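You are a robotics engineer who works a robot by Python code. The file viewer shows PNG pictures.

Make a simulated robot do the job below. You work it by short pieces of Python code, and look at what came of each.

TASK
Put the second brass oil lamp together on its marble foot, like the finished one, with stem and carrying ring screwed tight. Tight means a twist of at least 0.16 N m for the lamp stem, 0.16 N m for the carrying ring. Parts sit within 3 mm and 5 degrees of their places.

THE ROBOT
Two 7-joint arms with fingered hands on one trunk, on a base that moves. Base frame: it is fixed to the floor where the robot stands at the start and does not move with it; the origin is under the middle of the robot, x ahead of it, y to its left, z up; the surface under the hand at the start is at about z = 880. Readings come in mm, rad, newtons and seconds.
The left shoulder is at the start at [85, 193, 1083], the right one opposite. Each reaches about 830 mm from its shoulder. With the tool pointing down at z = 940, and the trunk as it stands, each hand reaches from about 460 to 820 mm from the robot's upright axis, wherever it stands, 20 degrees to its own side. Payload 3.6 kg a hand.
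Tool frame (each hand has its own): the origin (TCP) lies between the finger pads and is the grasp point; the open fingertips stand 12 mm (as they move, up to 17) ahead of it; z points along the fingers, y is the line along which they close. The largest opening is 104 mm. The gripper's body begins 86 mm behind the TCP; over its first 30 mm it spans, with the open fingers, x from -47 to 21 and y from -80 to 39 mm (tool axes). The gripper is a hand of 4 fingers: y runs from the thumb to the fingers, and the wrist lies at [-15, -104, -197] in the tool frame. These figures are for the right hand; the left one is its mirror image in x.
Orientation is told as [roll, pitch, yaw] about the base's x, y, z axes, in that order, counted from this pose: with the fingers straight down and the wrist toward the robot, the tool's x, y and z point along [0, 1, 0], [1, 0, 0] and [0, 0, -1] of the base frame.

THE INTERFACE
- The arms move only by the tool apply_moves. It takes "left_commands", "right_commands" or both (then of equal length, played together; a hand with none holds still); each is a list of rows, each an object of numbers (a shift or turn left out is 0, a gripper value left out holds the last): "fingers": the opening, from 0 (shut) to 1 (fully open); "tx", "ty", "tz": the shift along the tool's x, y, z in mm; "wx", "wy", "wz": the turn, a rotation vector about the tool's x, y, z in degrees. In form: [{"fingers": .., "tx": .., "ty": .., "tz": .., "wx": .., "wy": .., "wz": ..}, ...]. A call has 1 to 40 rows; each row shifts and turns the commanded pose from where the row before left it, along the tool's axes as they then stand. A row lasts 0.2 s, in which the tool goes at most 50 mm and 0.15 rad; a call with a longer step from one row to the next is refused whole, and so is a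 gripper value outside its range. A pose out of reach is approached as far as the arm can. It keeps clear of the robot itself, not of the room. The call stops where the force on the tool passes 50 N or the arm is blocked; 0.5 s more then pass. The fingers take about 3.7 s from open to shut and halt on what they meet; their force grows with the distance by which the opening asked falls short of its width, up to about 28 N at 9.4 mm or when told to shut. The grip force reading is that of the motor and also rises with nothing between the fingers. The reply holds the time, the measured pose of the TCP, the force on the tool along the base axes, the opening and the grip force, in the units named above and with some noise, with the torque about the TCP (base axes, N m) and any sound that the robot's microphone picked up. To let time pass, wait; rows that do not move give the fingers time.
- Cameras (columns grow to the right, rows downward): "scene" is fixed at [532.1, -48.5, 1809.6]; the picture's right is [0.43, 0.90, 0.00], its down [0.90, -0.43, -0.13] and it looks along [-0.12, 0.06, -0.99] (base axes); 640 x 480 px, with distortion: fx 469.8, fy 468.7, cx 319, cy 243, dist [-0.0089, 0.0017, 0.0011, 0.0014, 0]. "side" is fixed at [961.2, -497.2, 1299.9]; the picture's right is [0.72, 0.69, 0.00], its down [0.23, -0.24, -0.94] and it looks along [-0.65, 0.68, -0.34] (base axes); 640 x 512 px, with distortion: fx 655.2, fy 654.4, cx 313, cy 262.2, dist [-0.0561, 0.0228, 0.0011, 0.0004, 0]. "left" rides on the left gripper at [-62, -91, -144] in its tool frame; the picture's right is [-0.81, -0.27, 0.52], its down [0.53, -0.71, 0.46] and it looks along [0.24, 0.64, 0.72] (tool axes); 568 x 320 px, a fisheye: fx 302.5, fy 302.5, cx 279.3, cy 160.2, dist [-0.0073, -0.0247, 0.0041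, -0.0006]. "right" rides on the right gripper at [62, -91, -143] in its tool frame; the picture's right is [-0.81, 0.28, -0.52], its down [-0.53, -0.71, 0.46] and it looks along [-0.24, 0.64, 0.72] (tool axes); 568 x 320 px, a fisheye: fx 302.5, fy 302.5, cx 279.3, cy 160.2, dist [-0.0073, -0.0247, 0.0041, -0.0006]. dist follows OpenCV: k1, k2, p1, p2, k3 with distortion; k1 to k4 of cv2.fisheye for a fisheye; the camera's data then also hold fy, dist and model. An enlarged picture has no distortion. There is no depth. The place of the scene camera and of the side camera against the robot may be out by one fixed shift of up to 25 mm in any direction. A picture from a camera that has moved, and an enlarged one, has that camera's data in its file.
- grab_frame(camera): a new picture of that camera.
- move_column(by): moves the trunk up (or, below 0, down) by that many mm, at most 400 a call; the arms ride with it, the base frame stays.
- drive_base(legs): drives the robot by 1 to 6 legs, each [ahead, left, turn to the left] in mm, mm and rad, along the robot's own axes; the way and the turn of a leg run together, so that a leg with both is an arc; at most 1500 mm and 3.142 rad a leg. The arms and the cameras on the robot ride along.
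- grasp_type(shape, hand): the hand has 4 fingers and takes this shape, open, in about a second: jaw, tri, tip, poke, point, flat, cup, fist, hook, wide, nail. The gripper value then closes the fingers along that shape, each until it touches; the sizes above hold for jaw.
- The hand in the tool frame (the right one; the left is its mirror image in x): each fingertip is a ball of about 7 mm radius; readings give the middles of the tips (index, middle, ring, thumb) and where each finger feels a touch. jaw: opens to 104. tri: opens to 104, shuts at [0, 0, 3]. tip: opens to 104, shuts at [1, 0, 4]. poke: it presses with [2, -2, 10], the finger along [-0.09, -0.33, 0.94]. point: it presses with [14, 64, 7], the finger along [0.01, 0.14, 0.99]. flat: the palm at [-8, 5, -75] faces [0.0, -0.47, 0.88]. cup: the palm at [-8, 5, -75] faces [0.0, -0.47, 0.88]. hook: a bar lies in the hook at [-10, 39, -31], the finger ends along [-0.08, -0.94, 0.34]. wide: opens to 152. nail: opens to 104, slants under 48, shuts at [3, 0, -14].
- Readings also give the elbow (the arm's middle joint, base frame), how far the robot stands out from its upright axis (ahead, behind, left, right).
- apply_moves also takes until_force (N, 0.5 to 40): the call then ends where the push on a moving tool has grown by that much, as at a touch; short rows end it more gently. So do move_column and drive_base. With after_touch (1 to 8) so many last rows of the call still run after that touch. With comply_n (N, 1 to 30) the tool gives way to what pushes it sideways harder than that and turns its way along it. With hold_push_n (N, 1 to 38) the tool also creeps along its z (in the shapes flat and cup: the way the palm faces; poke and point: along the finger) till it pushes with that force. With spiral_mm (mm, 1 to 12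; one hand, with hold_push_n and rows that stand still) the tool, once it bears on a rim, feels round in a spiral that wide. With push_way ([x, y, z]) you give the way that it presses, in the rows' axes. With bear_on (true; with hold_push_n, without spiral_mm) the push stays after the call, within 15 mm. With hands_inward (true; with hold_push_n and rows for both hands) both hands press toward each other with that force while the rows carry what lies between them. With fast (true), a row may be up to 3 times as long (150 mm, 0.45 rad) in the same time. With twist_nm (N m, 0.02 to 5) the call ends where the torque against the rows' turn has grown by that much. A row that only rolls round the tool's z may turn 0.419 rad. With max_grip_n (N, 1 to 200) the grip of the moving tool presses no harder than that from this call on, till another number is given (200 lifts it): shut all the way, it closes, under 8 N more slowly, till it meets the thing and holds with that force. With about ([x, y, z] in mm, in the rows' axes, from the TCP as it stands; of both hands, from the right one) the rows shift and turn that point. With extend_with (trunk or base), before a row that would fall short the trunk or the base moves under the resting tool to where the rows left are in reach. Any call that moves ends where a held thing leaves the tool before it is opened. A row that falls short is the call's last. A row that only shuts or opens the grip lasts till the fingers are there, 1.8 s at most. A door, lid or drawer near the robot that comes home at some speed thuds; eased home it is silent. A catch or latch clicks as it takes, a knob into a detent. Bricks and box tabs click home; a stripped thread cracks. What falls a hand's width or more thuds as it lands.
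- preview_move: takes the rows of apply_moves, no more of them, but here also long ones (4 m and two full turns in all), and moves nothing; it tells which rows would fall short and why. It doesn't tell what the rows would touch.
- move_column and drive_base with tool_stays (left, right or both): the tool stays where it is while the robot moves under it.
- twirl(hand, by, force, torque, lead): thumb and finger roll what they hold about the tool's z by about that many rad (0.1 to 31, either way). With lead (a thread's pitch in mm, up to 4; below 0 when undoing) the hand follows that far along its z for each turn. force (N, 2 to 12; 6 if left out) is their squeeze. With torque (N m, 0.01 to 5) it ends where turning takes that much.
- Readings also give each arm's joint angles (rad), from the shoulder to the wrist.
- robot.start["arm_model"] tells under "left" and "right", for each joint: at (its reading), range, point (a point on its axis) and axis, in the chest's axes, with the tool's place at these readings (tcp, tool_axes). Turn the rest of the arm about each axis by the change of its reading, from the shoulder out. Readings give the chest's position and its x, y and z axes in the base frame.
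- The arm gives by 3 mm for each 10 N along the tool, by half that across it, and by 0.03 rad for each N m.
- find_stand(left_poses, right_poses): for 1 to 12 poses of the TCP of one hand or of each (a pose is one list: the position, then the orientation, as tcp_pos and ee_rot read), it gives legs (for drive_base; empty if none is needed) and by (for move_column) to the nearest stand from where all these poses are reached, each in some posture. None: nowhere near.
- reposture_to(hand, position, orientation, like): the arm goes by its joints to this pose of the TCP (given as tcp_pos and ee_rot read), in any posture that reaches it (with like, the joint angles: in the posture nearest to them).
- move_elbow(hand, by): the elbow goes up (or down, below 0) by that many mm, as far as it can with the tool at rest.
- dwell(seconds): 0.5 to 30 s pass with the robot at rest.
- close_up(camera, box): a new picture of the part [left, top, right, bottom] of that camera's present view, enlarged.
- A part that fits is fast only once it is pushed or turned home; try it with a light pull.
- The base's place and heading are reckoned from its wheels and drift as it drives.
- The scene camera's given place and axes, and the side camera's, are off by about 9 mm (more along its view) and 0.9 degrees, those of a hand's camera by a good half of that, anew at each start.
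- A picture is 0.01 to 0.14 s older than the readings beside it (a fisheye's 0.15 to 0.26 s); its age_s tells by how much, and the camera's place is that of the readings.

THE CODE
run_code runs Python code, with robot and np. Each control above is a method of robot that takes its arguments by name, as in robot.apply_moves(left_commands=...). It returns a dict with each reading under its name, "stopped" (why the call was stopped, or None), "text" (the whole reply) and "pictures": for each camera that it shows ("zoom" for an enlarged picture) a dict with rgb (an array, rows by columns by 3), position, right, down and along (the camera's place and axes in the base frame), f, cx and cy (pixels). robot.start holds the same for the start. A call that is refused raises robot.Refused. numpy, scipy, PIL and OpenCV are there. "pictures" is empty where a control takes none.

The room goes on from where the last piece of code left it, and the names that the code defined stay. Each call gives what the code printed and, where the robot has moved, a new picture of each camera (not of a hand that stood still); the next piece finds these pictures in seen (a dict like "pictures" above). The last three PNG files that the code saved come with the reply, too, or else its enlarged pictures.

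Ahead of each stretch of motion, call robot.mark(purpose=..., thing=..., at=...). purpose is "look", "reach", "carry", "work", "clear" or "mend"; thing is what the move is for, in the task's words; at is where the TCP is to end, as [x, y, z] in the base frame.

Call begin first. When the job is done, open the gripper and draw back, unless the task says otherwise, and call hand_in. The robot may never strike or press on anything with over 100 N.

Request:
begin()

```text
The code runs in /workdir/runs/start0.
time_s: 0.0
left_tcp_pos: [523.1, 248.3, 1170.2]
left_ee_rot: [0.001, 0.0, 0.001]
left_ft_force: [0.0, 0.0, 1.1]
left_moment: [-0.01, 0.0, 0.0]
left_gripper_width: 103.6
left_gripper_force: 0.0
left_shape: jaw
left_fingertips: [[-5.7, 58.5, 2.7], [11.4, 59.0, 4.1], [27.8, 59.7, -0.1], [0.5, -58.5, 2.5]]
left_joint angles: [2.318, 0.812, -0.778, 1.682, 1.262, -2.011, 0.668]
left_elbow: [306.5, 404.5, 1139.8]
right_tcp_pos: [463.9, -212.1, 1183.4]
right_ee_rot: [0.001, 0.001, -0.001]
right_ft_force: [-0.1, -0.1, -0.3]
right_moment: [-0.02, 0.03, -0.01]
right_gripper_width: 103.6
right_gripper_force: 0.0
right_shape: jaw
right_fingertips: [[5.4, 58.3, 3.0], [-10.6, 59.1, 4.5], [-28.1, 59.6, -0.5], [0.1, -59.0, 2.1]]
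right_joint angles: [2.501, 0.869, -0.932, 1.857, -1.653, 2.011, -2.234]
right_elbow: [287.1, -415.0, 1173.1]
trunk travel left (down, up): [-313.0, 223.0]
robot x, y, heading: [-0.8, -0.4, 0.001]
stands out: [599.0, 282.0, 484.0, 493.0]
chest position: [67.7, 1.5, 1094.4]
chest axes: [[0.833, 0.0, -0.5533], [0.0, 1.0, 0.0], [0.5533, 0.0, 0.833]]
at 0 s; pictures: scene, right, left, side
```

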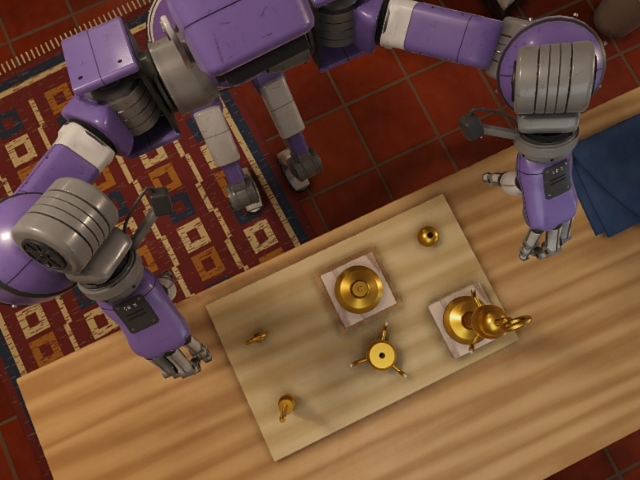

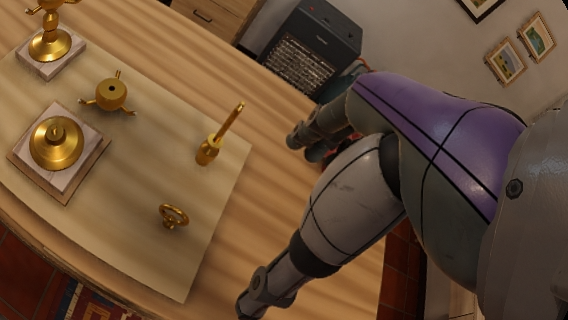

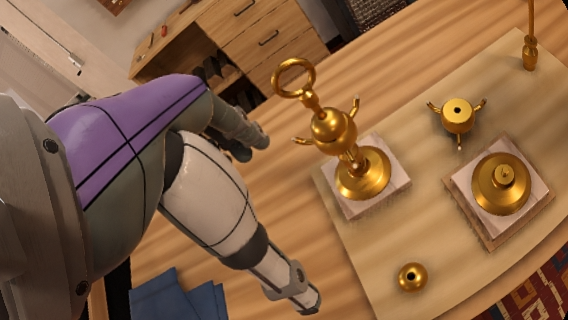

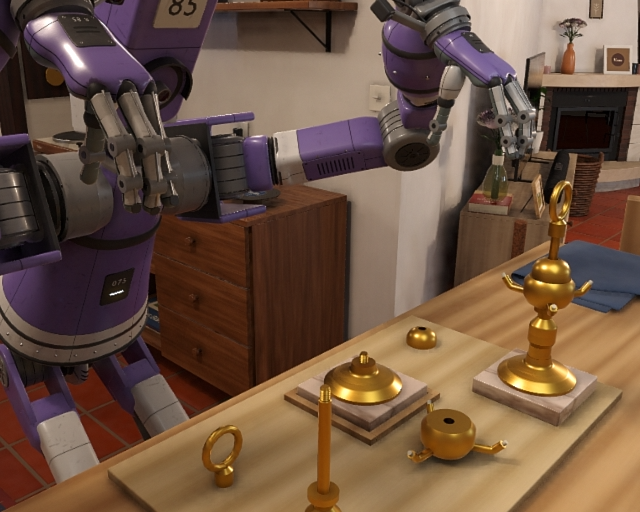

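```python
print(robot.start.keys())
from PIL import Image
def save(p,name): Image.fromarray(np.asarray(p['rgb']).astype(np.uint8)).save(name)
Z={}
def zoom(cam,box,name):
    r=robot.close_up(camera=cam,box=box); p=r['pictures']['zoom']; Z[name]=p; save(p,name+'.png'); return p
p=zoom('side',[450,170,640,430],'s_fin')
print({k:v for k,v in p.items() if k!='rgb'},p['rgb'].shape)
zoom('side',[270,310,530,490],'s_mid')
zoom('side',[180,370,380,512],'s_stem')
print(robot.start['arm_model'])
```

```text
dict_keys(['stopped', 'text', 'time_s', 'left_tcp_pos', 'left_ee_rot', 'left_ft_force', 'left_moment', 'left_gripper_width', 'left_gripper_force', 'left_shape', 'left_fingertips', 'left_joint angles', 'left_elbow', 'right_tcp_pos', 'right_ee_rot', 'right_ft_force', 'right_moment', 'right_gripper_width', 'right_gripper_force', 'right_shape', 'right_fingertips', 'right_joint angles', 'right_elbow', 'trunk travel left (down, up)', 'robot x, y, heading', 'stands out', 'chest position', 'chest axes', 'pictures', 'arm_model'])
{'position': array([ 961.2, -497.2, 1299.9]), 'right': array([0.7207, 0.6932, 0.    ]), 'down': array([ 0.2328, -0.242 , -0.9419]), 'along': array([-0.653 ,  0.6789, -0.3358]), 'f': 1270.3, 'cx': -13.1, 'cy': 181.7, 'age_s': 0.084} (512, 640, 3)
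{'left': {'at': [2.31745, 0.8121, -0.77859, 1.6825, 1.2617, -2.0101, 0.66881], 'range': [[-1.15192, 2.96706], [-0.40143, 2.56563], [-2.56563, 2.56563], [0.03491, 2.51327], [-2.86234, 2.86234], [-2.00713, 2.00713], [-3.00197, 3.00197]], 'point': [[20.0, 124.6, 0.0], [20.0, 192.6, 0.0], [67.3, 260.5, 43.7], [174.4, 404.9, 171.1], [173.4, 372.7, 262.2], [141.1, 262.8, 421.1], [193.0, 262.8, 402.8]], 'axis': [[0.0, -1.0, 0.0], [-0.6791, 0.0, 0.734], [-0.505, -0.7257, -0.4673], [0.8561, -0.4898, -0.1646], [0.165, 0.5611, -0.8112], [-0.206, -0.7847, -0.5847], [-0.9432, 0.0, 0.3324]], 'slides': [False, False, False, False, False, False, False], 'tcp': [337.2, 247.8, 314.6], 'tool_axes': [[-0.0001, 1.0, -0.0002], [0.833, 0.0002, 0.5532], [0.5532, -0.0001, -0.833]]}, 'right': {'at': [2.50106, 0.869, -0.93235, 1.85738, -1.65352, 2.00992, -2.23455], 'range': [[-1.15192, 2.96706], [-0.40143, 2.56563], [-2.56563, 2.56563], [0.03491, 2.51327], [-2.86234, 2.86234], [-2.00713, 2.00713], [-3.00197, 3.00197]], 'point': [[20.0, -124.6, 0.0], [20.0, -192.6, 0.0], [56.1, -264.1, 48.4], [137.1, -415.8, 186.2], [127.1, -367.1, 269.2], [84.8, -227.4, 399.8], [136.7, -227.4, 381.5]], 'axis': [[0.0, -1.0, 0.0], [0.8017, 0.0, -0.5977], [0.3859, -0.7636, 0.5176], [-0.9158, -0.3848, 0.115], [-0.2159, 0.7132, 0.6669], [-0.2619, 0.6157, -0.7432], [0.9432, 0.0001, -0.3323]], 'slides': [False, False, False, False, False, False, False], 'tcp': [281.0, -212.4, 293.2], 'tool_axes': [[-0.0002, 1.0, -0.0005], [0.833, 0.0005, 0.5533], [0.5533, -0.0003, -0.833]]}}
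at 0 s; pictures: s_fin.png, s_mid.png, s_stem.png
```

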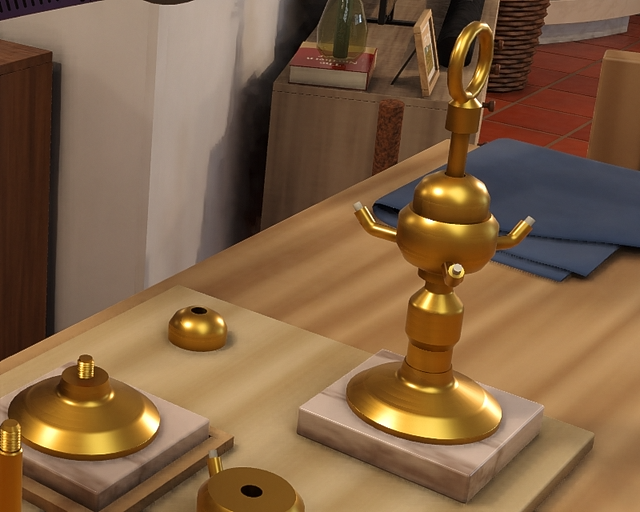

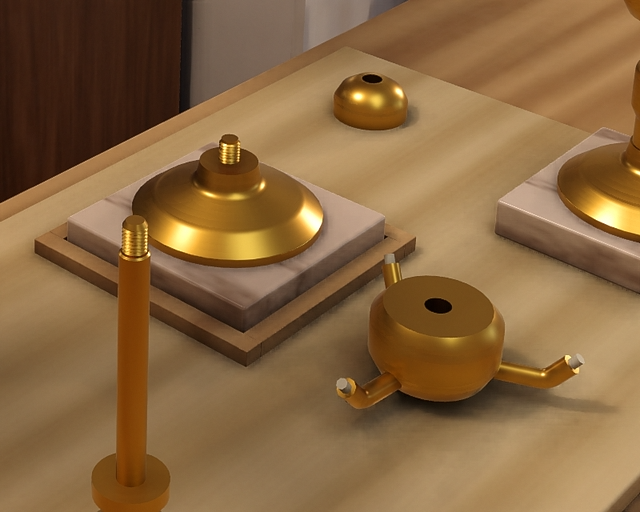

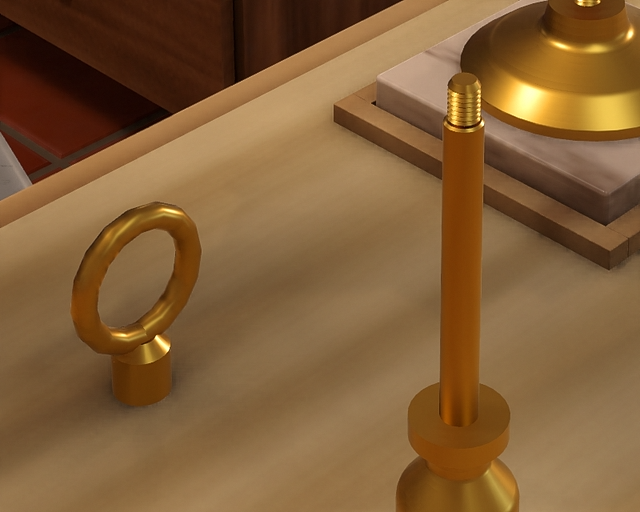

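```python
zoom('scene',[300,230,440,400],'t_mid')
zoom('scene',[400,210,560,370],'t_fin')
zoom('scene',[220,310,340,440],'t_stem')
for k,p in Z.items(): print(k,{a:b for a,b in p.items() if a!='rgb'},p['rgb'].shape)
for k,p in robot.start['pictures'].items(): print(k,{a:b for a,b in p.items() if a!='rgb'},p['rgb'].shape)
```

```text
s_fin {'position': array([ 961.2, -497.2, 1299.9]), 'right': array([0.7207, 0.6932, 0.    ]), 'down': array([ 0.2328, -0.242 , -0.9419]), 'along': array([-0.653 ,  0.6789, -0.3358]), 'f': 1270.3, 'cx': -13.1, 'cy': 181.7, 'age_s': 0.084} (512, 640, 3)
s_mid {'position': array([ 961.2, -497.2, 1299.9]), 'right': array([0.7207, 0.6932, 0.    ]), 'down': array([ 0.2328, -0.242 , -0.9419]), 'along': array([-0.653 ,  0.6789, -0.3358]), 'f': 1597.0, 'cx': 105.4, 'cy': -83.2, 'age_s': 0.084} (512, 640, 3)
s_stem {'position': array([ 961.2, -497.2, 1299.9]), 'right': array([0.7207, 0.6932, 0.    ]), 'down': array([ 0.2328, -0.242 , -0.9419]), 'along': array([-0.653 ,  0.6789, -0.3358]), 'f': 2079.1, 'cx': 425.8, 'cy': -315.9, 'age_s': 0.084} (512, 640, 3)
t_mid {'position': array([ 532.1,  -48.5, 1809.6]), 'right': array([0.4298, 0.9029, 0.    ]), 'down': array([ 0.8954, -0.4262, -0.1288]), 'along': array([-0.1163,  0.0554, -0.9917]), 'f': 1323.6, 'cx': 176.4, 'cy': 36.6, 'age_s': 0.074} (480, 640, 3)
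t_fin {'position': array([ 532.1,  -48.5, 1809.6]), 'right': array([0.4298, 0.9029, 0.    ]), 'down': array([ 0.8954, -0.4262, -0.1288]), 'along': array([-0.1163,  0.0554, -0.9917]), 'f': 1405.3, 'cx': -161.6, 'cy': 99.4, 'age_s': 0.074} (480, 640, 3)
t_stem {'position': array([ 532.1,  -48.5, 1809.6]), 'right': array([0.4298, 0.9029, 0.    ]), 'down': array([ 0.8954, -0.4262, -0.1288]), 'along': array([-0.1163,  0.0554, -0.9917]), 'f': 1727.9, 'cx': 464.0, 'cy': -246.9, 'age_s': 0.074} (480, 640, 3)
scene {'position': array([ 532.1,  -48.5, 1809.6]), 'right': array([0.4298, 0.9029, 0.    ]), 'down': array([ 0.8954, -0.4262, -0.1288]), 'along': array([-0.1163,  0.0554, -0.9917]), 'f': 469.8, 'cx': 319.0, 'cy': 243.0, 'fy': 468.7, 'dist': array([-0.0089,  0.0017,  0.0011,  0.0014,  0.    ]), 'model': 'radial', 'age_s': 0.074} (480, 640, 3)
right {'position': array([ 372.8, -149.4, 1325.7]), 'right': array([ 0.2767, -0.8094,  0.518 ]), 'down': array([-0.7133, -0.5341, -0.4538]), 'along': array([ 0.644 , -0.2439, -0.7251]), 'f': 302.5, 'cx': 279.3, 'cy': 160.2, 'fy': 302.5, 'dist': array([-0.0073, -0.0247,  0.0041, -0.0006]), 'model': 'fisheye', 'age_s': 0.245} (320, 568, 3)
left {'position': array([ 432.6,  186. , 1312.4]), 'right': array([-0.276 , -0.8107, -0.5163]), 'down': array([-0.7129,  0.533 , -0.4557]), 'along': array([ 0.6446,  0.2423, -0.7251]), 'f': 302.5, 'cx': 279.3, 'cy': 160.2, 'fy': 302.5, 'dist': array([-0.0073, -0.0247,  0.0041, -0.0006]), 'model': 'fisheye', 'age_s': 0.233} (320, 568, 3)
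side {'position': array([ 961.2, -497.2, 1299.9]), 'right': array([0.7207, 0.6932, 0.    ]), 'down': array([ 0.2328, -0.242 , -0.9419]), 'along': array([-0.653 ,  0.6789, -0.3358]), 'f': 655.2, 'cx': 313.0, 'cy': 262.2, 'fy': 654.4, 'dist': array([-0.0561,  0.0228,  0.0011,  0.0004,  0.    ]), 'model': 'radial', 'age_s': 0.084} (512, 640, 3)
at 0 s; pictures: t_mid.png, t_fin.png, t_stem.png
```

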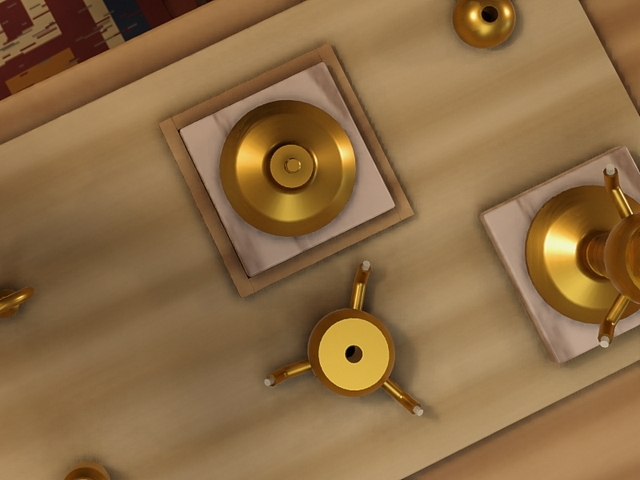

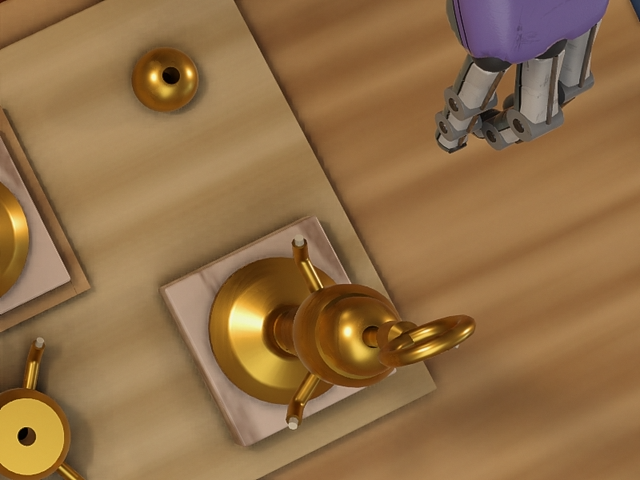

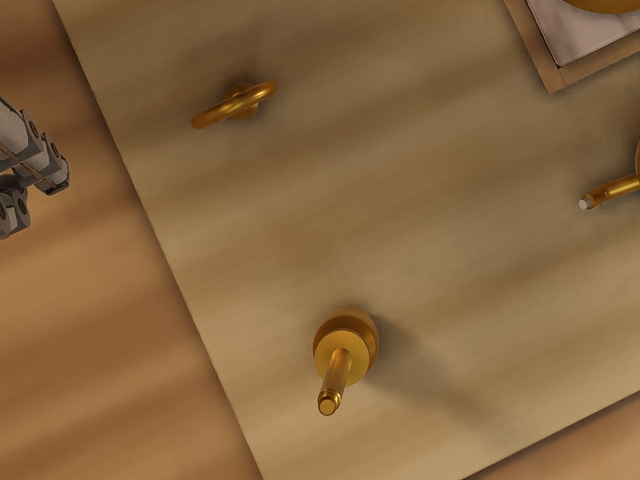

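```python
zoom('right',[140,90,290,240],'r_stem')
zoom('right',[0,60,160,210],'r_mid')
zoom('left',[260,50,420,230],'l_fin')
```

```text
at 0 s; pictures: r_stem.png, r_mid.png, l_fin.png
```

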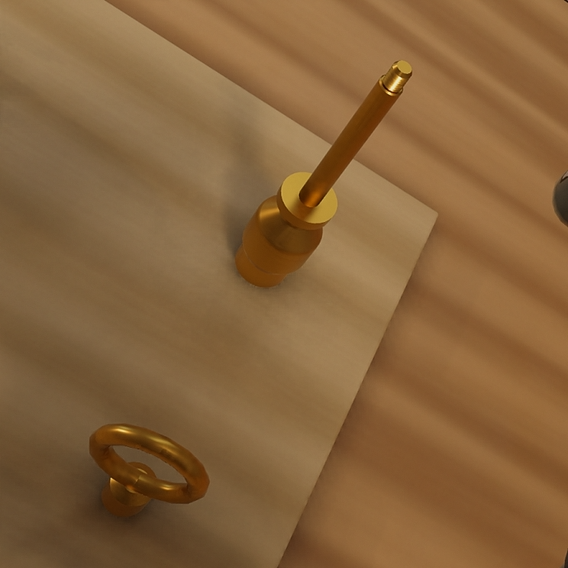

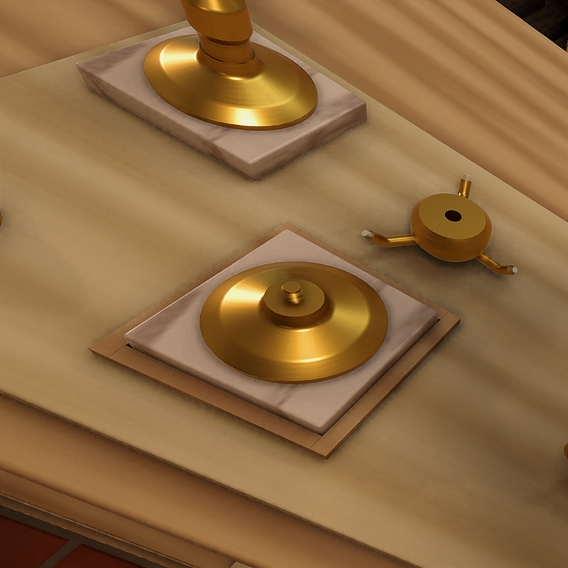

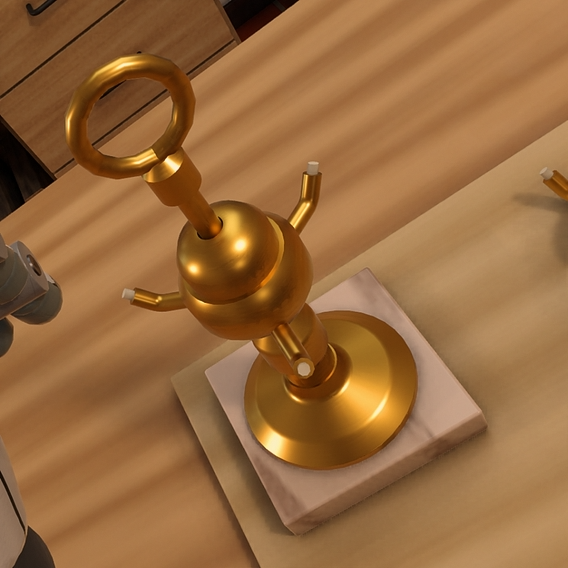

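```python
zoom('left',[410,80,568,250],'l_mid')
zoom('left',[370,240,460,310],'l_lid')
zoom('left',[480,0,568,90],'l_stem')
```

```text
at 0 s; pictures: l_mid.png, l_lid.png, l_stem.png
```

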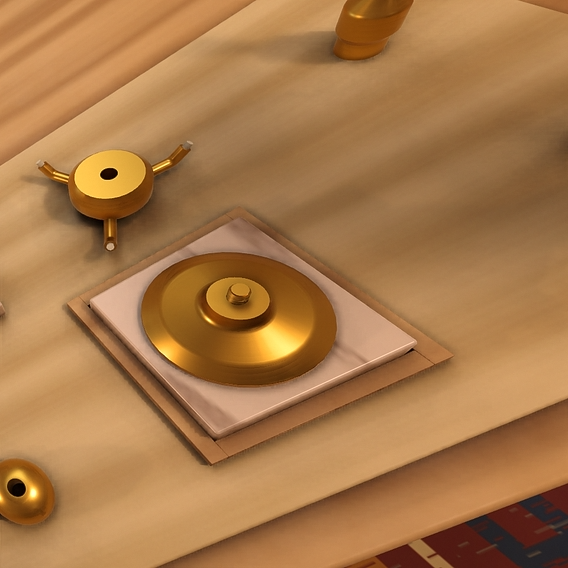

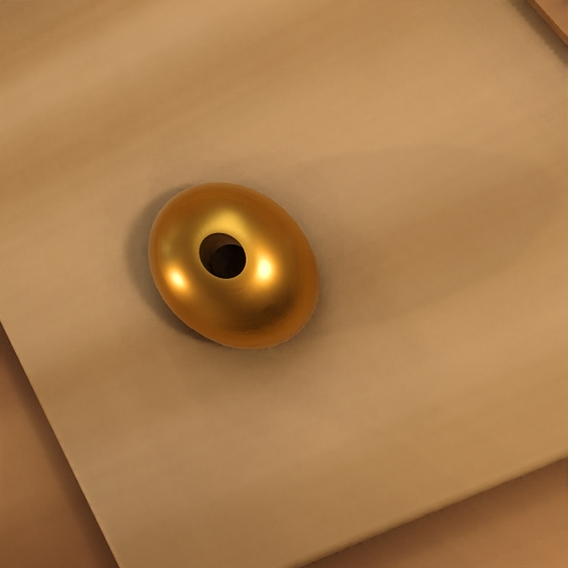

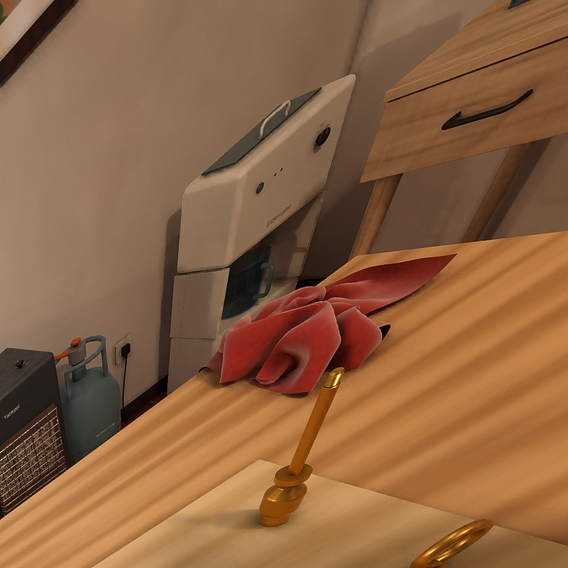

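```python
from scipy.spatial.transform import Rotation as Rot
from scipy.optimize import least_squares
def ray(p,uv):
    d=p['along']+p['right']*(uv[0]-p['cx'])/p['f']+p['down']*(uv[1]-p['cy'])/p['f']
    return np.array(p['position'],float),d/np.linalg.norm(d)
def tri(obs):
    A=np.zeros((3,3));b=np.zeros(3);R=[]
    for n,uv in obs:
        o,d=ray(Z[n],uv);M=np.eye(3)-np.outer(d,d);A+=M;b+=M@o;R.append((o,M))
    x=np.linalg.solve(A,b)
    return x.round(1),[round(float(np.linalg.norm(M@(x-o))),1) for o,M in R]
OBS={
'stud':[('s_mid',(230,138)),('t_mid',(292.5,165.5)),('r_mid',(291.5,287)),('l_mid',(239.5,290))],
'res':[('s_mid',(438,305.5)),('t_mid',(353.5,354)),('r_mid',(453,215.5)),('l_mid',(108.5,174))],
'lid':[('s_mid',(372,78)),('t_fin',(171,75)),('l_lid',(222.5,255.5))],
'stemtip':[('s_stem',(464,79)),('t_stem',(327.5,407.5)),('r_stem',(403.5,67)),('l_stem',(339,369))],
'fr_nr':[('s_mid',(35,239)),('t_mid',(160,122.5)),('r_mid',(327,457)),('l_mid',(454,356))],
'fr_fr':[('s_mid',(246,351)),('t_mid',(243,297)),('r_mid',(461,319)),('l_mid',(241,206))],
'fr_fl':[('s_mid',(416,236)),('t_mid',(414,213)),('l_mid',(66,304))],
'fr_nl':[('t_mid',(330,43)),('r_mid',(89,348)),('l_mid',(211,464))],
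'wickA':[('s_mid',(390,257)),('t_mid',(366,265)),('r_mid',(365,233)),('l_mid',(110,246.5))],
'wickB':[('s_mid',(342,383)),('t_mid',(268,383)),('r_mid',(515,269)),('l_mid',(189.5,143.5))],
'wickC':[('s_mid',(579,358)),('t_mid',(419.5,412)),('r_mid',(467,177)),('l_mid',(39.5,162.5))],
}
for k,o in OBS.items(): print(k,*tri(o))
zoom('side',[335,335,395,395],'s_stud')
zoom('side',[500,230,600,370],'s_fin2')
zoom('side',[520,170,600,280],'s_fin3')
```

```text
stud [534.8  37.1 947.4] [4.2, 7.3, 9.3, 3.1]
res [663.4  22.6 921.1] [5.8, 8.0, 9.7, 3.5]
lid [500.6 206.7 906.6] [4.0, 4.8, 4.6]
stemtip [ 669.9 -174.1 1047.1] [5.3, 4.4, 7.5, 3.0]
fr_nr [469.3 -29.9 892.7] [3.7, 5.7, 7.6, 2.8]
fr_fr [601.4 -28.7 892.9] [4.9, 6.1, 8.3, 3.0]
fr_fl [602.1 100.8 891. ] [4.6, 4.2, 5.1]
fr_nl [468.8 103.2 895.9] [8.6, 9.0, 1.7]
wickA [615.8  57.  908.9] [5.1, 8.4, 10.2, 3.2]
wickB [657.8 -36.6 909.4] [5.8, 7.5, 9.0, 3.0]
wickC [716.9  46.6 908.6] [5.6, 8.8, 9.8, 3.3]
at 0 s; pictures: s_stud.png, s_fin2.png, s_fin3.png
```

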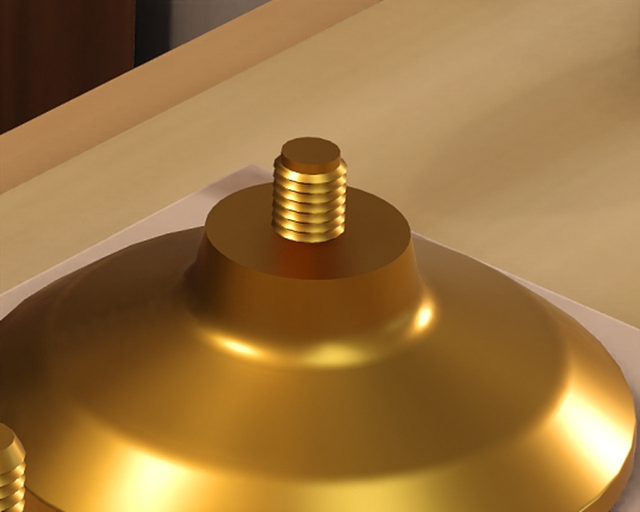

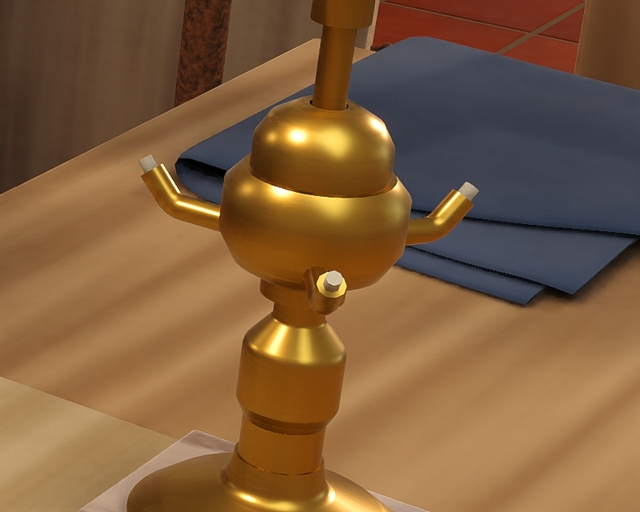

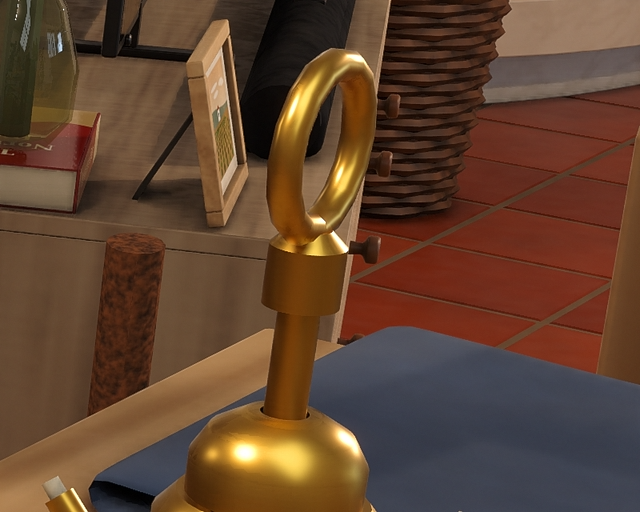

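```python
zoom('side',[70,130,180,220],'s_rh')
zoom('scene',[140,270,230,390],'t_rh')
zoom('right',[200,100,400,320],'r_rh')
```

```text
at 0 s; pictures: s_rh.png, t_rh.png, r_rh.png
```

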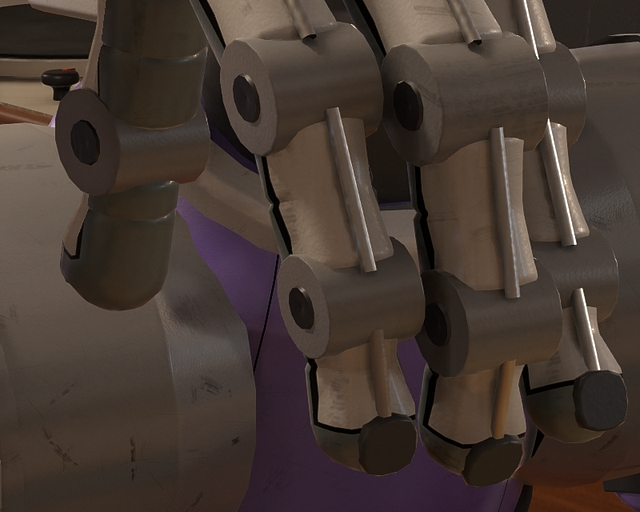

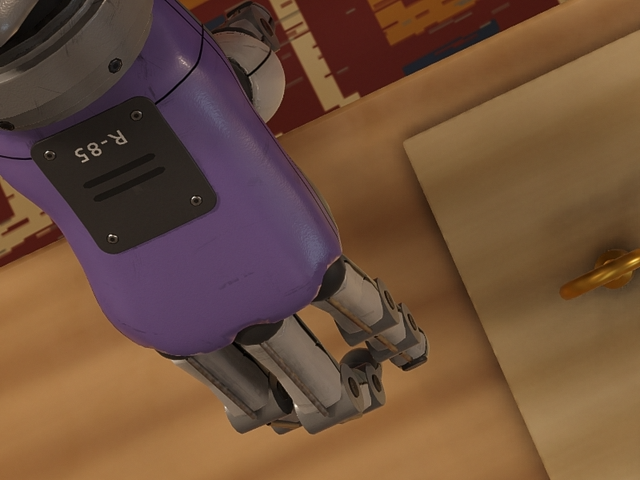

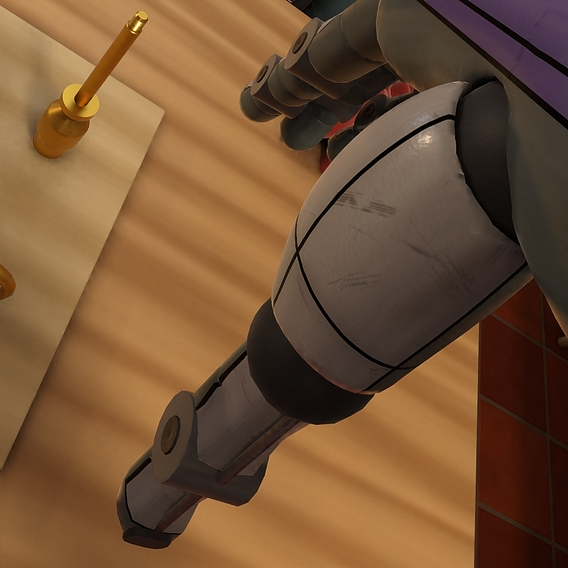

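```python
zoom('side',[420,70,545,165],'s_lh')
zoom('scene',[475,160,585,270],'t_lh')
zoom('left',[160,100,360,320],'l_lh')
```

```text
at 0 s; pictures: s_lh.png, t_lh.png, l_lh.png
```

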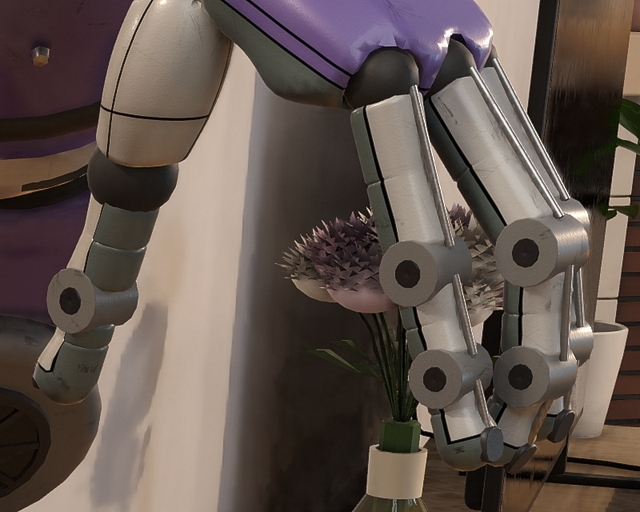

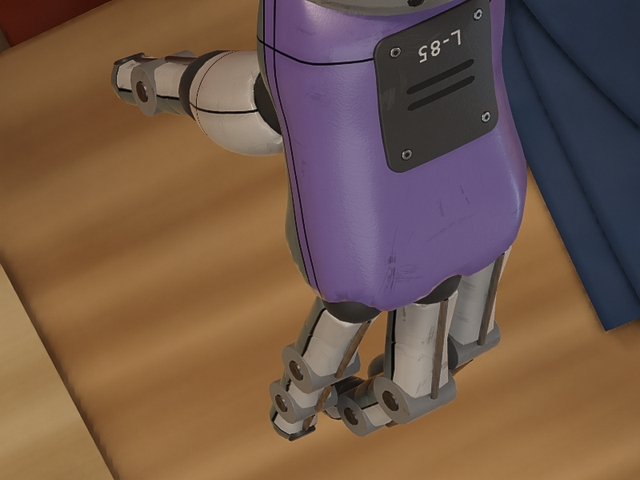

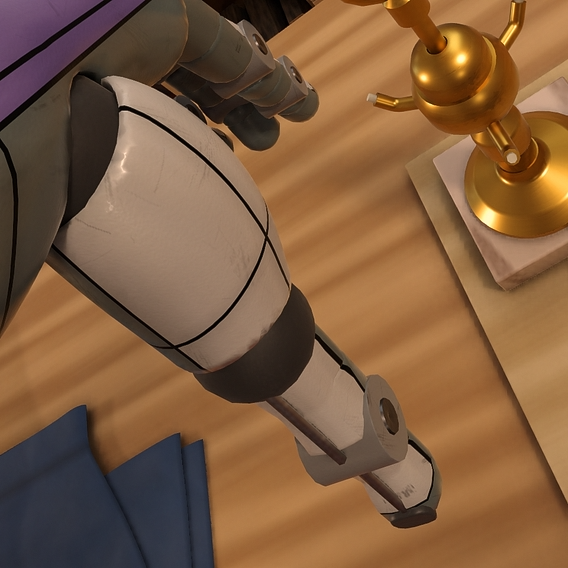

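```python
import cv2
R0=np.array([[0,1,0],[1,0,0],[0,0,-1.]]).T
def Rtool(rpy): return Rot.from_euler('xyz',rpy).as_matrix()@R0
def tips(r,h): 
    return np.array(r[h+'_tcp_pos'])+np.array(r[h+'_fingertips'])@Rtool(r[h+'_ee_rot']).T
CAMOF={'s':'side','t':'scene','r':'right','l':'left'}
CORR={c:np.zeros(6) for c in CAMOF.values()}
def campose(n,corr=None):
    p=Z[n];c=(corr or CORR)[CAMOF[n[0]]]
    R=np.array([p['right'],p['down'],p['along']],float).T
    u,s,vt=np.linalg.svd(R);R=u@vt
    return np.array(p['position'],float)+R@c[:3],R@Rot.from_rotvec(c[3:]).as_matrix()
def proj(n,X,corr=None):
    o,R=campose(n,corr);p=Z[n];q=(np.asarray(X,float)-o)@R
    return np.stack([p['cx']+p['f']*q[...,0]/q[...,2],p['cy']+p['f']*q[...,1]/q[...,2]],-1)
def ray2(n,uv):
    o,R=campose(n);p=Z[n];d=R@np.array([(uv[0]-p['cx'])/p['f'],(uv[1]-p['cy'])/p['f'],1]);return o,d/np.linalg.norm(d)
for n,h in [('s_rh','right'),('t_rh','right'),('r_rh','right'),('s_lh','left'),('t_lh','left'),('l_lh','left')]:
    T=tips(robot.start,h);o,R=campose(n)
    print(n,proj(n,T).round(0).tolist(),(7*Z[n]['f']/((T-o)@R[:,2])).round(0))
```

```text
s_rh [[576.0, 330.0], [483.0, 361.0], [372.0, 347.0], [132.0, 215.0]] [49. 50. 51. 43.]
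t_rh [[408.0, 316.0], [366.0, 339.0], [313.0, 366.0], [253.0, 1.0]] [21. 21. 21. 21.]
r_rh [[264.0, 113.0], [300.0, 140.0], [351.0, 161.0], [151.0, 508.0]] [22. 21. 21. 34.]
s_lh [[452.0, 399.0], [488.0, 397.0], [524.0, 372.0], [60.0, 345.0]] [29. 29. 28. 26.]
t_lh [[299.0, 372.0], [345.0, 351.0], [398.0, 329.0], [142.0, 40.0]] [22. 22. 22. 22.]
l_lh [[300.0, 113.0], [261.0, 142.0], [213.0, 161.0], [411.0, 511.0]] [22. 21. 21. 34.]
at 0 s; pictures: none, as the robot has not moved
```

```python
OBS.update({
'mat_fr':[('r_stem',(438,213)),('l_stem',(260,459))],
'mat_fl':[('s_fin',(594,432)),('t_fin',(437,388)),('l_fin',(171,376))],
'm_nr':[('s_fin',(298,407)),('t_fin',(163,289)),('l_fin',(486,424)),('r_mid',(249,163))],
'm_fr':[('s_fin',(469,476)),('t_fin',(246,446)),('l_fin',(367,268)),('r_mid',(367,102))],
'm_nl':[('s_fin',(386,349)),('t_fin',(316,216)),('l_fin',(294,524)),('r_mid',(76,63))],
'm_fl':[('s_fin',(544,404)),('l_fin',(205,371))],
'fwA':[('s_fin2',(147,161)),('t_fin',(299,242)),('l_fin',(304,369))],
'fwB':[('s_fin2',(333,278)),('t_fin',(293,424)),('l_fin',(314,166))],
'fwC':[('s_fin2',(470,189)),('l_fin',(127,294))],
})
LEVEL=[['fr_nr','fr_fr','fr_fl','fr_nl'],['wickA','wickB','wickC'],['m_nr','m_fr','m_nl','m_fl'],['fwA','fwB','fwC'],['mat_fr','mat_fl']]
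TR=tips(robot.start,'right');TL=tips(robot.start,'left')
KNOWN=[('s_rh',(572,396),TR[0]),('s_rh',(470,436),TR[1]),('s_rh',(358,428),TR[2]),('s_rh',(114,260),TR[3]),
('t_rh',(405,350),TR[0]),('r_rh',(262,102),TR[0]),('r_rh',(302,129),TR[1]),('r_rh',(151,505),TR[3]),
('s_lh',(462,441),TL[0]),('s_lh',(66,374),TL[3]),('t_lh',(293,415),TL[0]),('t_lh',(134,78),TL[3]),
('l_lh',(297,103),TL[0]),('l_lh',(258,129),TL[1]),('l_lh',(406,488),TL[3])]
PTS={}
def bundle(verbose=True):
    names=list(OBS);cams=list(CORR)
    x0=np.concatenate([np.concatenate([CORR[c] for c in cams])]+[PTS.get(k,tri(OBS[k])[0]) for k in names])
    def unpack(x):
        return {c:x[6*i:6*i+6] for i,c in enumerate(cams)},{k:x[24+3*i:27+3*i] for i,k in enumerate(names)}
    def res(x):
        c,P=unpack(x);r=[]
        for k in names:
            for n,uv in OBS[k]: r+=list((proj(n,P[k],c)-uv)/max(1.2,Z[n]['f']*0.0007))
        for n,uv,X in KNOWN:
            d=np.linalg.norm(X-Z[n]['position']);r+=list((proj(n,X,c)-uv)*d/Z[n]['f']/1.0)
        for cam in cams:
            s=(14,0.016) if cam in('side','scene') else (4,0.008)
            r+=list(c[cam][:3]/s[0])+list(c[cam][3:]/s[1])
        for L in LEVEL:
            z=np.array([P[k][2] for k in L]);r+=list((z-z.mean())/0.3)
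        return np.array(r)
    s=least_squares(res,x0,loss='soft_l1',x_scale='jac')
    c,P=unpack(s.x);CORR.update(c);PTS.update(P)
    cov=np.linalg.inv(s.jac.T@s.jac);sd=np.sqrt(np.diag(cov))
    if verbose:
        for cam in cams: print(cam,c[cam][:3].round(1),np.degrees(c[cam][3:]).round(2))
        for i,k in enumerate(names): print(k,P[k].round(1),sd[24+3*i:27+3*i].round(1),[np.linalg.norm(proj(n,P[k])-uv).round(1).item() for n,uv in OBS[k]])
        print([(n,((proj(n,X)-uv)*np.linalg.norm(X-Z[n]['position'])/Z[n]['f']).round(1).tolist()) for n,uv,X in KNOWN])
bundle()
```

```text
side [ -0.5 -14.4   6.6] [-0.39  0.07 -0.29]
scene [ 0.  -7.3 -1.6] [ 0.41  0.12 -0.24]
right [-0.2  0.9  2. ] [-0.47  0.15  0.5 ]
left [ 0.7  3.  -5.9] [0.12 0.16 0.4 ]
stud [528.6  39.2 953.9] [1.  0.7 1. ] [0.3, 0.8, 0.1, 0.8]
res [655.7  24.3 927.6] [1.1 0.8 1.2] [0.2, 0.7, 0.3, 0.7]
lid [492.7 210.8 914.2] [1.  0.9 1.4] [0.4, 0.3, 0.3]
stemtip [ 659.7 -169.9 1053. ] [1.  0.6 0.9] [0.1, 0.2, 0.6, 0.9]
fr_nr [463.2 -26.8 899.6] [1.2 0.9 1.1] [0.6, 1.8, 1.9, 0.3]
fr_fr [593.8 -26.  899.6] [1.2 0.8 1.1] [0.4, 1.6, 0.8, 1.0]
fr_fl [593.1 105.6 899.5] [1.1 1.  1.1] [0.5, 0.7, 0.9]
fr_nl [462.8 104.6 899.5] [1.1 0.9 1.1] [0.6, 0.3, 0.4]
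wickA [608.8  58.6 915.7] [1.1 0.8 1.2] [0.7, 0.7, 1.1, 0.3]
wickB [649.5 -34.1 915.9] [1.2 0.8 1.2] [0.9, 0.9, 0.7, 0.5]
wickC [709.1  48.  915.8] [1.2 0.9 1.2] [0.6, 0.6, 1.6, 0.4]
mat_fr [ 748.  -237.7  891.8] [2.1 1.3 1.6] [0.1, 0.2]
mat_fl [746.3 279.1 891.8] [1.2 1.3 1.6] [0.2, 0.3, 0.2]
m_nr [612.2 145.  910.7] [1.2 1.  1.3] [1.1, 1.5, 9.9, 1.9]
m_fr [722.2 146.6 910.6] [1.2 1.  1.3] [0.7, 0.9, 0.6, 1.4]
m_nl [613.5 254.2 910.7] [1.1 1.2 1.3] [2.5, 0.1, 8.4, 0.9]
m_fl [721.4 255.1 910.8] [1.2 1.3 1.3] [1.0, 0.4]
fwA [ 610.2  199.6 1029.7] [0.8 0.7 1. ] [0.6, 0.8, 0.4]
fwB [ 696.9  150.  1029.8] [0.9 0.8 1. ] [0.7, 0.7, 0.6]
fwC [ 696.8  250.7 1029.7] [0.9 1.  1. ] [0.5, 0.2]
[('s_rh', [-0.9, 0.2]), ('s_rh', [0.3, -0.9]), ('s_rh', [0.1, -1.4]), ('s_rh', [0.6, 1.1]), ('t_rh', [-0.9, -0.1]), ('r_rh', [0.2, 0.6]), ('r_rh', [-0.7, 0.7]), ('r_rh', [0.5, -0.5]), ('s_lh', [0.2, -1.1]), ('s_lh', [0.1, 0.1]), ('t_lh', [-0.4, -0.6]), ('t_lh', [0.7, 1.3]), ('l_lh', [0.0, 0.9]), ('l_lh', [0.2, 2.0]), ('l_lh', [-0.2, -0.9])]
at 0 s; pictures: none, as the robot has not moved
```

```python
OBS['m_nr']=[o for o in OBS['m_nr'] if o[0]!='l_fin'];OBS['m_nl']=[o for o in OBS['m_nl'] if o[0]!='l_fin']
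bundle(False)
zoom('side',[400,390,515,480],'s_res')
zoom('side',[190,415,260,495],'s_ring')
zoom('side',[290,375,360,512],'s_stem2')
def rz(n,uv,c):
    o,d=ray2(n,uv);c=np.asarray(c[:2],float)
    t=((c-o[:2])@d[:2])/(d[:2]@d[:2]);X=o+t*d
    s=np.cross([*d[:2],0],[*(X[:2]-c),0])[2]/np.linalg.norm(d[:2])
    return round(float(-s),1),round(float(X[2]),1)
def onz(n,uv,z):
    o,d=ray2(n,uv);return (o+d*(z-o[2])/d[2]).round(1)
st=PTS['stemtip']
for uv in [(449,82),(480,82),(447,110),(481,110),(443,124),(485,124),(440,415),(478,415),(408,416),(510,416),(409,440),(508,440),(397,495),(519,495)]: print('stem',uv,rz('s_stem',uv,st))
for uv in [(281,152),(340,152),(273,190),(347,190),(273,230),(345,230),(205,229),(411,229)]: print('stud',uv,rz('s_stud',uv,PTS['stud']))
fc=(PTS['fwA']+PTS['fwB']+PTS['fwC'])/3;print(fc)
for uv in [(236,452),(323,460),(242,415),(327,420),(237,392),(342,402),(243,345),(346,355),(273,313),(326,318),(260,290),(220,215),(411,225),(224,180),(250,152),(251,163),(394,175),(310,102),(349,104),(312,12),(372,18)]: print('fin',uv,rz('s_fin2',uv,fc))
for uv in [(262,296),(341,302),(268,244),(348,250),(338,49)]: print('finring',uv,rz('s_fin3',uv,fc))
```

```text
stem (449, 82) (-3.5, 1052.2)
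stem (480, 82) (3.9, 1052.4)
stem (447, 110) (-3.9, 1044.5)
stem (481, 110) (4.2, 1044.7)
stem (443, 124) (-4.9, 1040.7)
stem (485, 124) (5.2, 1040.9)
stem (440, 415) (-4.9, 955.2)
stem (478, 415) (4.8, 955.5)
stem (408, 416) (-13.0, 955.0)
stem (510, 416) (12.9, 955.6)
stem (409, 440) (-12.8, 947.5)
stem (508, 440) (12.6, 948.1)
stem (397, 495) (-15.8, 930.1)
stem (519, 495) (15.7, 931.0)
stud (281, 152) (-4.3, 953.8)
stud (340, 152) (3.7, 954.2)
stud (273, 190) (-5.2, 947.9)
stud (347, 190) (4.9, 948.4)
stud (273, 230) (-5.0, 941.8)
stud (345, 230) (4.8, 942.3)
stud (205, 229) (-14.3, 941.5)
stud (411, 229) (13.8, 943.1)
[ 667.95414071  200.13401557 1029.91821554]
fin (236, 452) (-13.6, 940.3)
fin (323, 460) (13.4, 942.8)
fin (242, 415) (-13.2, 954.1)
fin (327, 420) (12.8, 957.3)
fin (237, 392) (-15.7, 962.0)
fin (342, 402) (16.5, 964.6)
fin (243, 345) (-15.8, 979.0)
fin (346, 355) (15.6, 981.2)
fin (273, 313) (-8.0, 991.7)
fin (326, 318) (8.1, 992.8)
fin (260, 290) (-12.8, 999.1)
fin (220, 215) (-27.9, 1023.2)
fin (411, 225) (28.8, 1028.7)
fin (224, 180) (-28.0, 1035.3)
fin (250, 152) (-21.3, 1045.6)
fin (251, 163) (-20.6, 1042.0)
fin (394, 175) (21.7, 1044.2)
fin (310, 102) (-5.6, 1064.4)
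fin (349, 104) (5.8, 1065.3)
fin (312, 12) (-8.5, 1093.5)
fin (372, 18) (8.9, 1093.7)
finring (262, 296) (-8.8, 1093.2)
finring (341, 302) (9.2, 1093.9)
finring (268, 244) (-9.0, 1106.3)
finring (348, 250) (9.0, 1106.9)
finring (338, 49) (0.5, 1154.9)
at 0 s; pictures: s_res.png, s_ring.png, s_stem2.png
```

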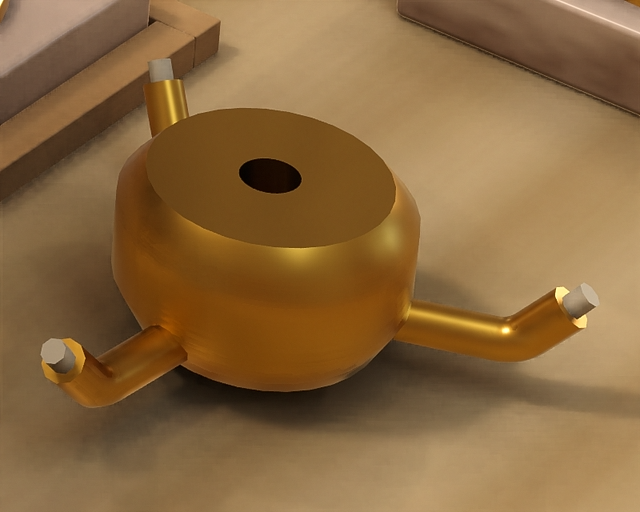

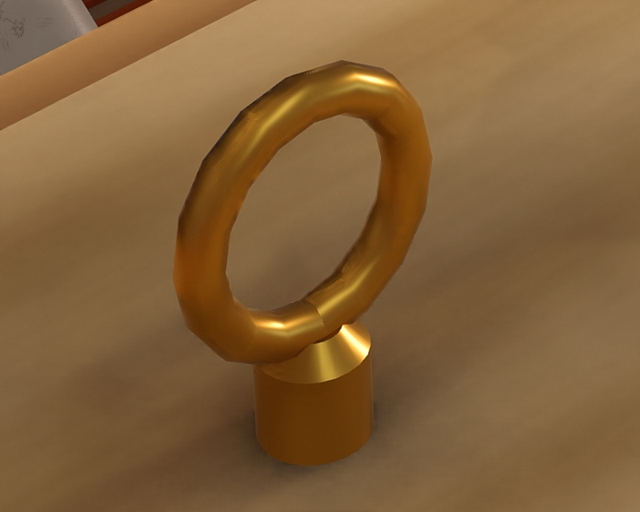

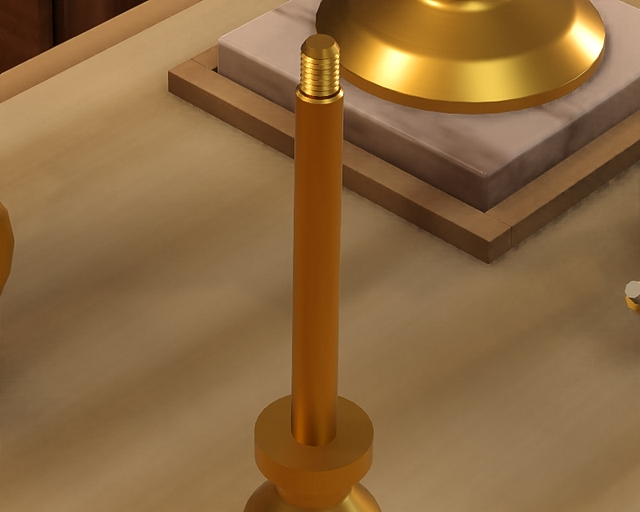

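```python
for uv in [(239,172),(301,179),(147,162),(396,193),(119,176),(112,250),(115,280),(145,330),(420,215),(414,295),(400,330)]: print('res',uv,rz('s_res',uv,PTS['res']))
print('ring base',onz('s_ring',(314,428),891.5))
def tri2(obs):
    A=np.zeros((3,3));b=np.zeros(3);R=[]
    for n,uv in obs:
        o,d=ray2(n,uv);M=np.eye(3)-np.outer(d,d);A+=M;b+=M@o;R.append((o,M))
    x=np.linalg.solve(A,b)
    return x.round(1),[round(float(np.linalg.norm(M@(x-o))),1) for o,M in R]
print('ring centre',tri2([('s_ring',(303,212)),('t_stem',(234,105)),('r_stem',(149.5,464))]))
print('collar',tri2([('s_stem',(459,415.5)),('t_stem',(342,357.5)),('r_stem',(308.5,198))]))
LAST=robot.start
def pose(h,r=None):
    r=r or LAST
    return np.array(r[h+'_tcp_pos'],float),Rtool(r[h+'_ee_rot'])
def Ry(deg): return Rtool([0,0,np.radians(deg)])
def row(p0,Ra,p1,Rb,**k):
    t=Ra.T@(np.asarray(p1,float)-p0);w=np.degrees(Rot.from_matrix(Ra.T@Rb).as_rotvec())
    return dict(tx=float(t[0]),ty=float(t[1]),tz=float(t[2]),wx=float(w[0]),wy=float(w[1]),wz=float(w[2]),**k)
def prev(h,wps):
    p,R=pose(h);rows=[]
    for q,y in wps:
        Rb=Ry(y) if np.isscalar(y) else y
        rows.append(row(p,R,q,Rb));p,R=np.array(q,float),Rb
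    return robot.preview_move(**{h+'_commands':rows})
r=prev('right',[((660,-170,1090),30),((660,-170,1030),30),((660,-170,1110),30),((529,39,1110),45),((529,39,1080),45),((529,39,1080),-20),((529,39,1140),30),((656,24,1140),105),((656,24,917),105),((656,24,1140),105),((529,39,1140),21),((529,39,1030),21)])
print(r['text']);print(r.keys())
```

```text
res (239, 172) (-5.7, 927.6)
res (301, 179) (5.6, 928.0)
res (147, 162) (-22.8, 927.6)
res (396, 193) (23.0, 928.4)
res (119, 176) (-27.8, 923.9)
res (112, 250) (-28.1, 907.4)
res (115, 280) (-27.1, 900.8)
res (145, 330) (-20.7, 890.2)
res (420, 215) (27.7, 924.6)
res (414, 295) (28.1, 907.2)
res (400, 330) (26.3, 899.0)
ring base [ 529.  -171.   891.5]
ring centre (array([ 529.6, -171.1,  931.8]), [0.4, 0.5, 0.7])
collar (array([ 659.4, -169.8,  955.2]), [0.2, 0.4, 0.3])
right hand would fall short: row 1, 2, 3, 8, 9, 10, 11 (row 1: joint 7 at its end (1 is at the shoulder); short by 15.0 mm and 0.035 rad; another posture of the arm reaches the last pose; with extend_with the robot looks for a place from which the rows are in reach)
right fingertips at the last pose, as now bent (base frame): [[581.0, 65.0, 1026.0], [588.0, 50.0, 1025.0], [594.0, 34.0, 1029.0], [474.0, 17.0, 1027.0]]
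dict_keys(['stopped', 'text', 'right hand would fall short', 'right fingertips at the last pose, as now bent (base frame)', 'pictures'])
at 0 s; pictures: scene, side
```

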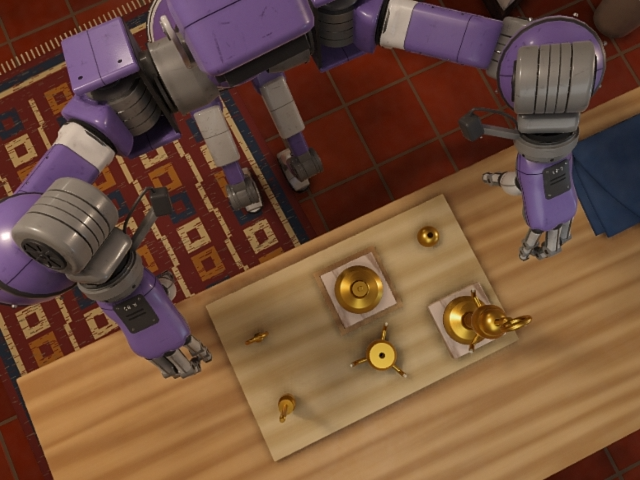

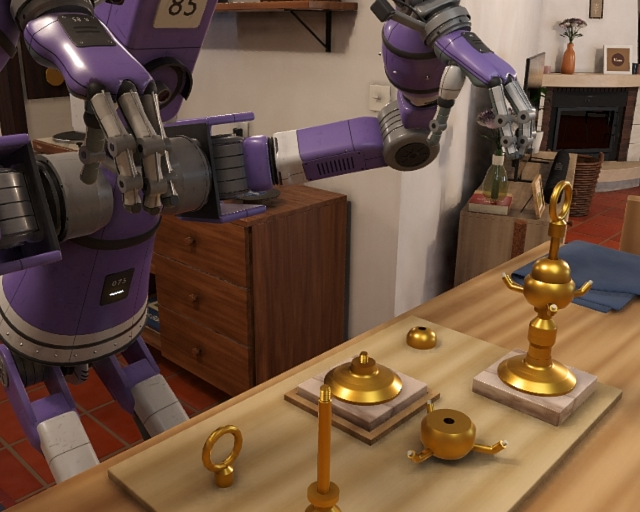

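```python
import time
def ok(h,wps):
    r=prev(h,wps);k=h+' hand would fall short'
    return r.get(k),r
t=time.time()
print(prev('right',[((529,-100,1110),0)])['text'])
def scan(h,q,ys):
    out=[]
    for y in ys:
        s,r=ok(h,[(q,y)])
        out.append(y if (s is None or 'row' not in str(s) or str(s).startswith('no')) else None)
    return [y for y in out if y is not None]
ys=list(range(-120,151,15))
for nm,q in [('stem',(660,-170,1030)),('stemup',(660,-170,1100)),('foot1080',(529,39,1080)),('foot1150',(529,39,1150)),('foot1030',(529,39,1030)),('res',(656,24,917)),('resup',(656,24,1140)),('ring',(529,-171,925))]:
    print('right',nm,scan('right',q,ys),round(time.time()-t))
```

```text
every row is in reach
right fingertips at the last pose, as now bent (base frame): [[587.0, -94.0, 1106.0], [588.0, -111.0, 1105.0], [588.0, -128.0, 1109.0], [470.0, -100.0, 1107.0]]
right stem [-90, -75, -60, -45, -30, -15, 0, 15] 5
right stemup [-75, -60, -45, -30, -15, 0, 15] 10
right foot1080 [-90, -75, -60, -45, -30, -15, 0, 15, 30, 45, 60] 14
right foot1150 [-60, -45, -30, -15, 0, 15, 30, 45, 60] 19
right foot1030 [-105, -90, -75, -60, -45, -30, -15, 0, 15, 30, 45, 60] 22
right res [-60, -45, -30, -15, 0, 15, 30, 45] 28
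right resup [-30, -15, 0, 15, 30] 34
right ring [-120, -105, -90, -75, -60, -45, -30, -15, 0, 15, 30, 45] 38
at 0 s; pictures: scene, side
```

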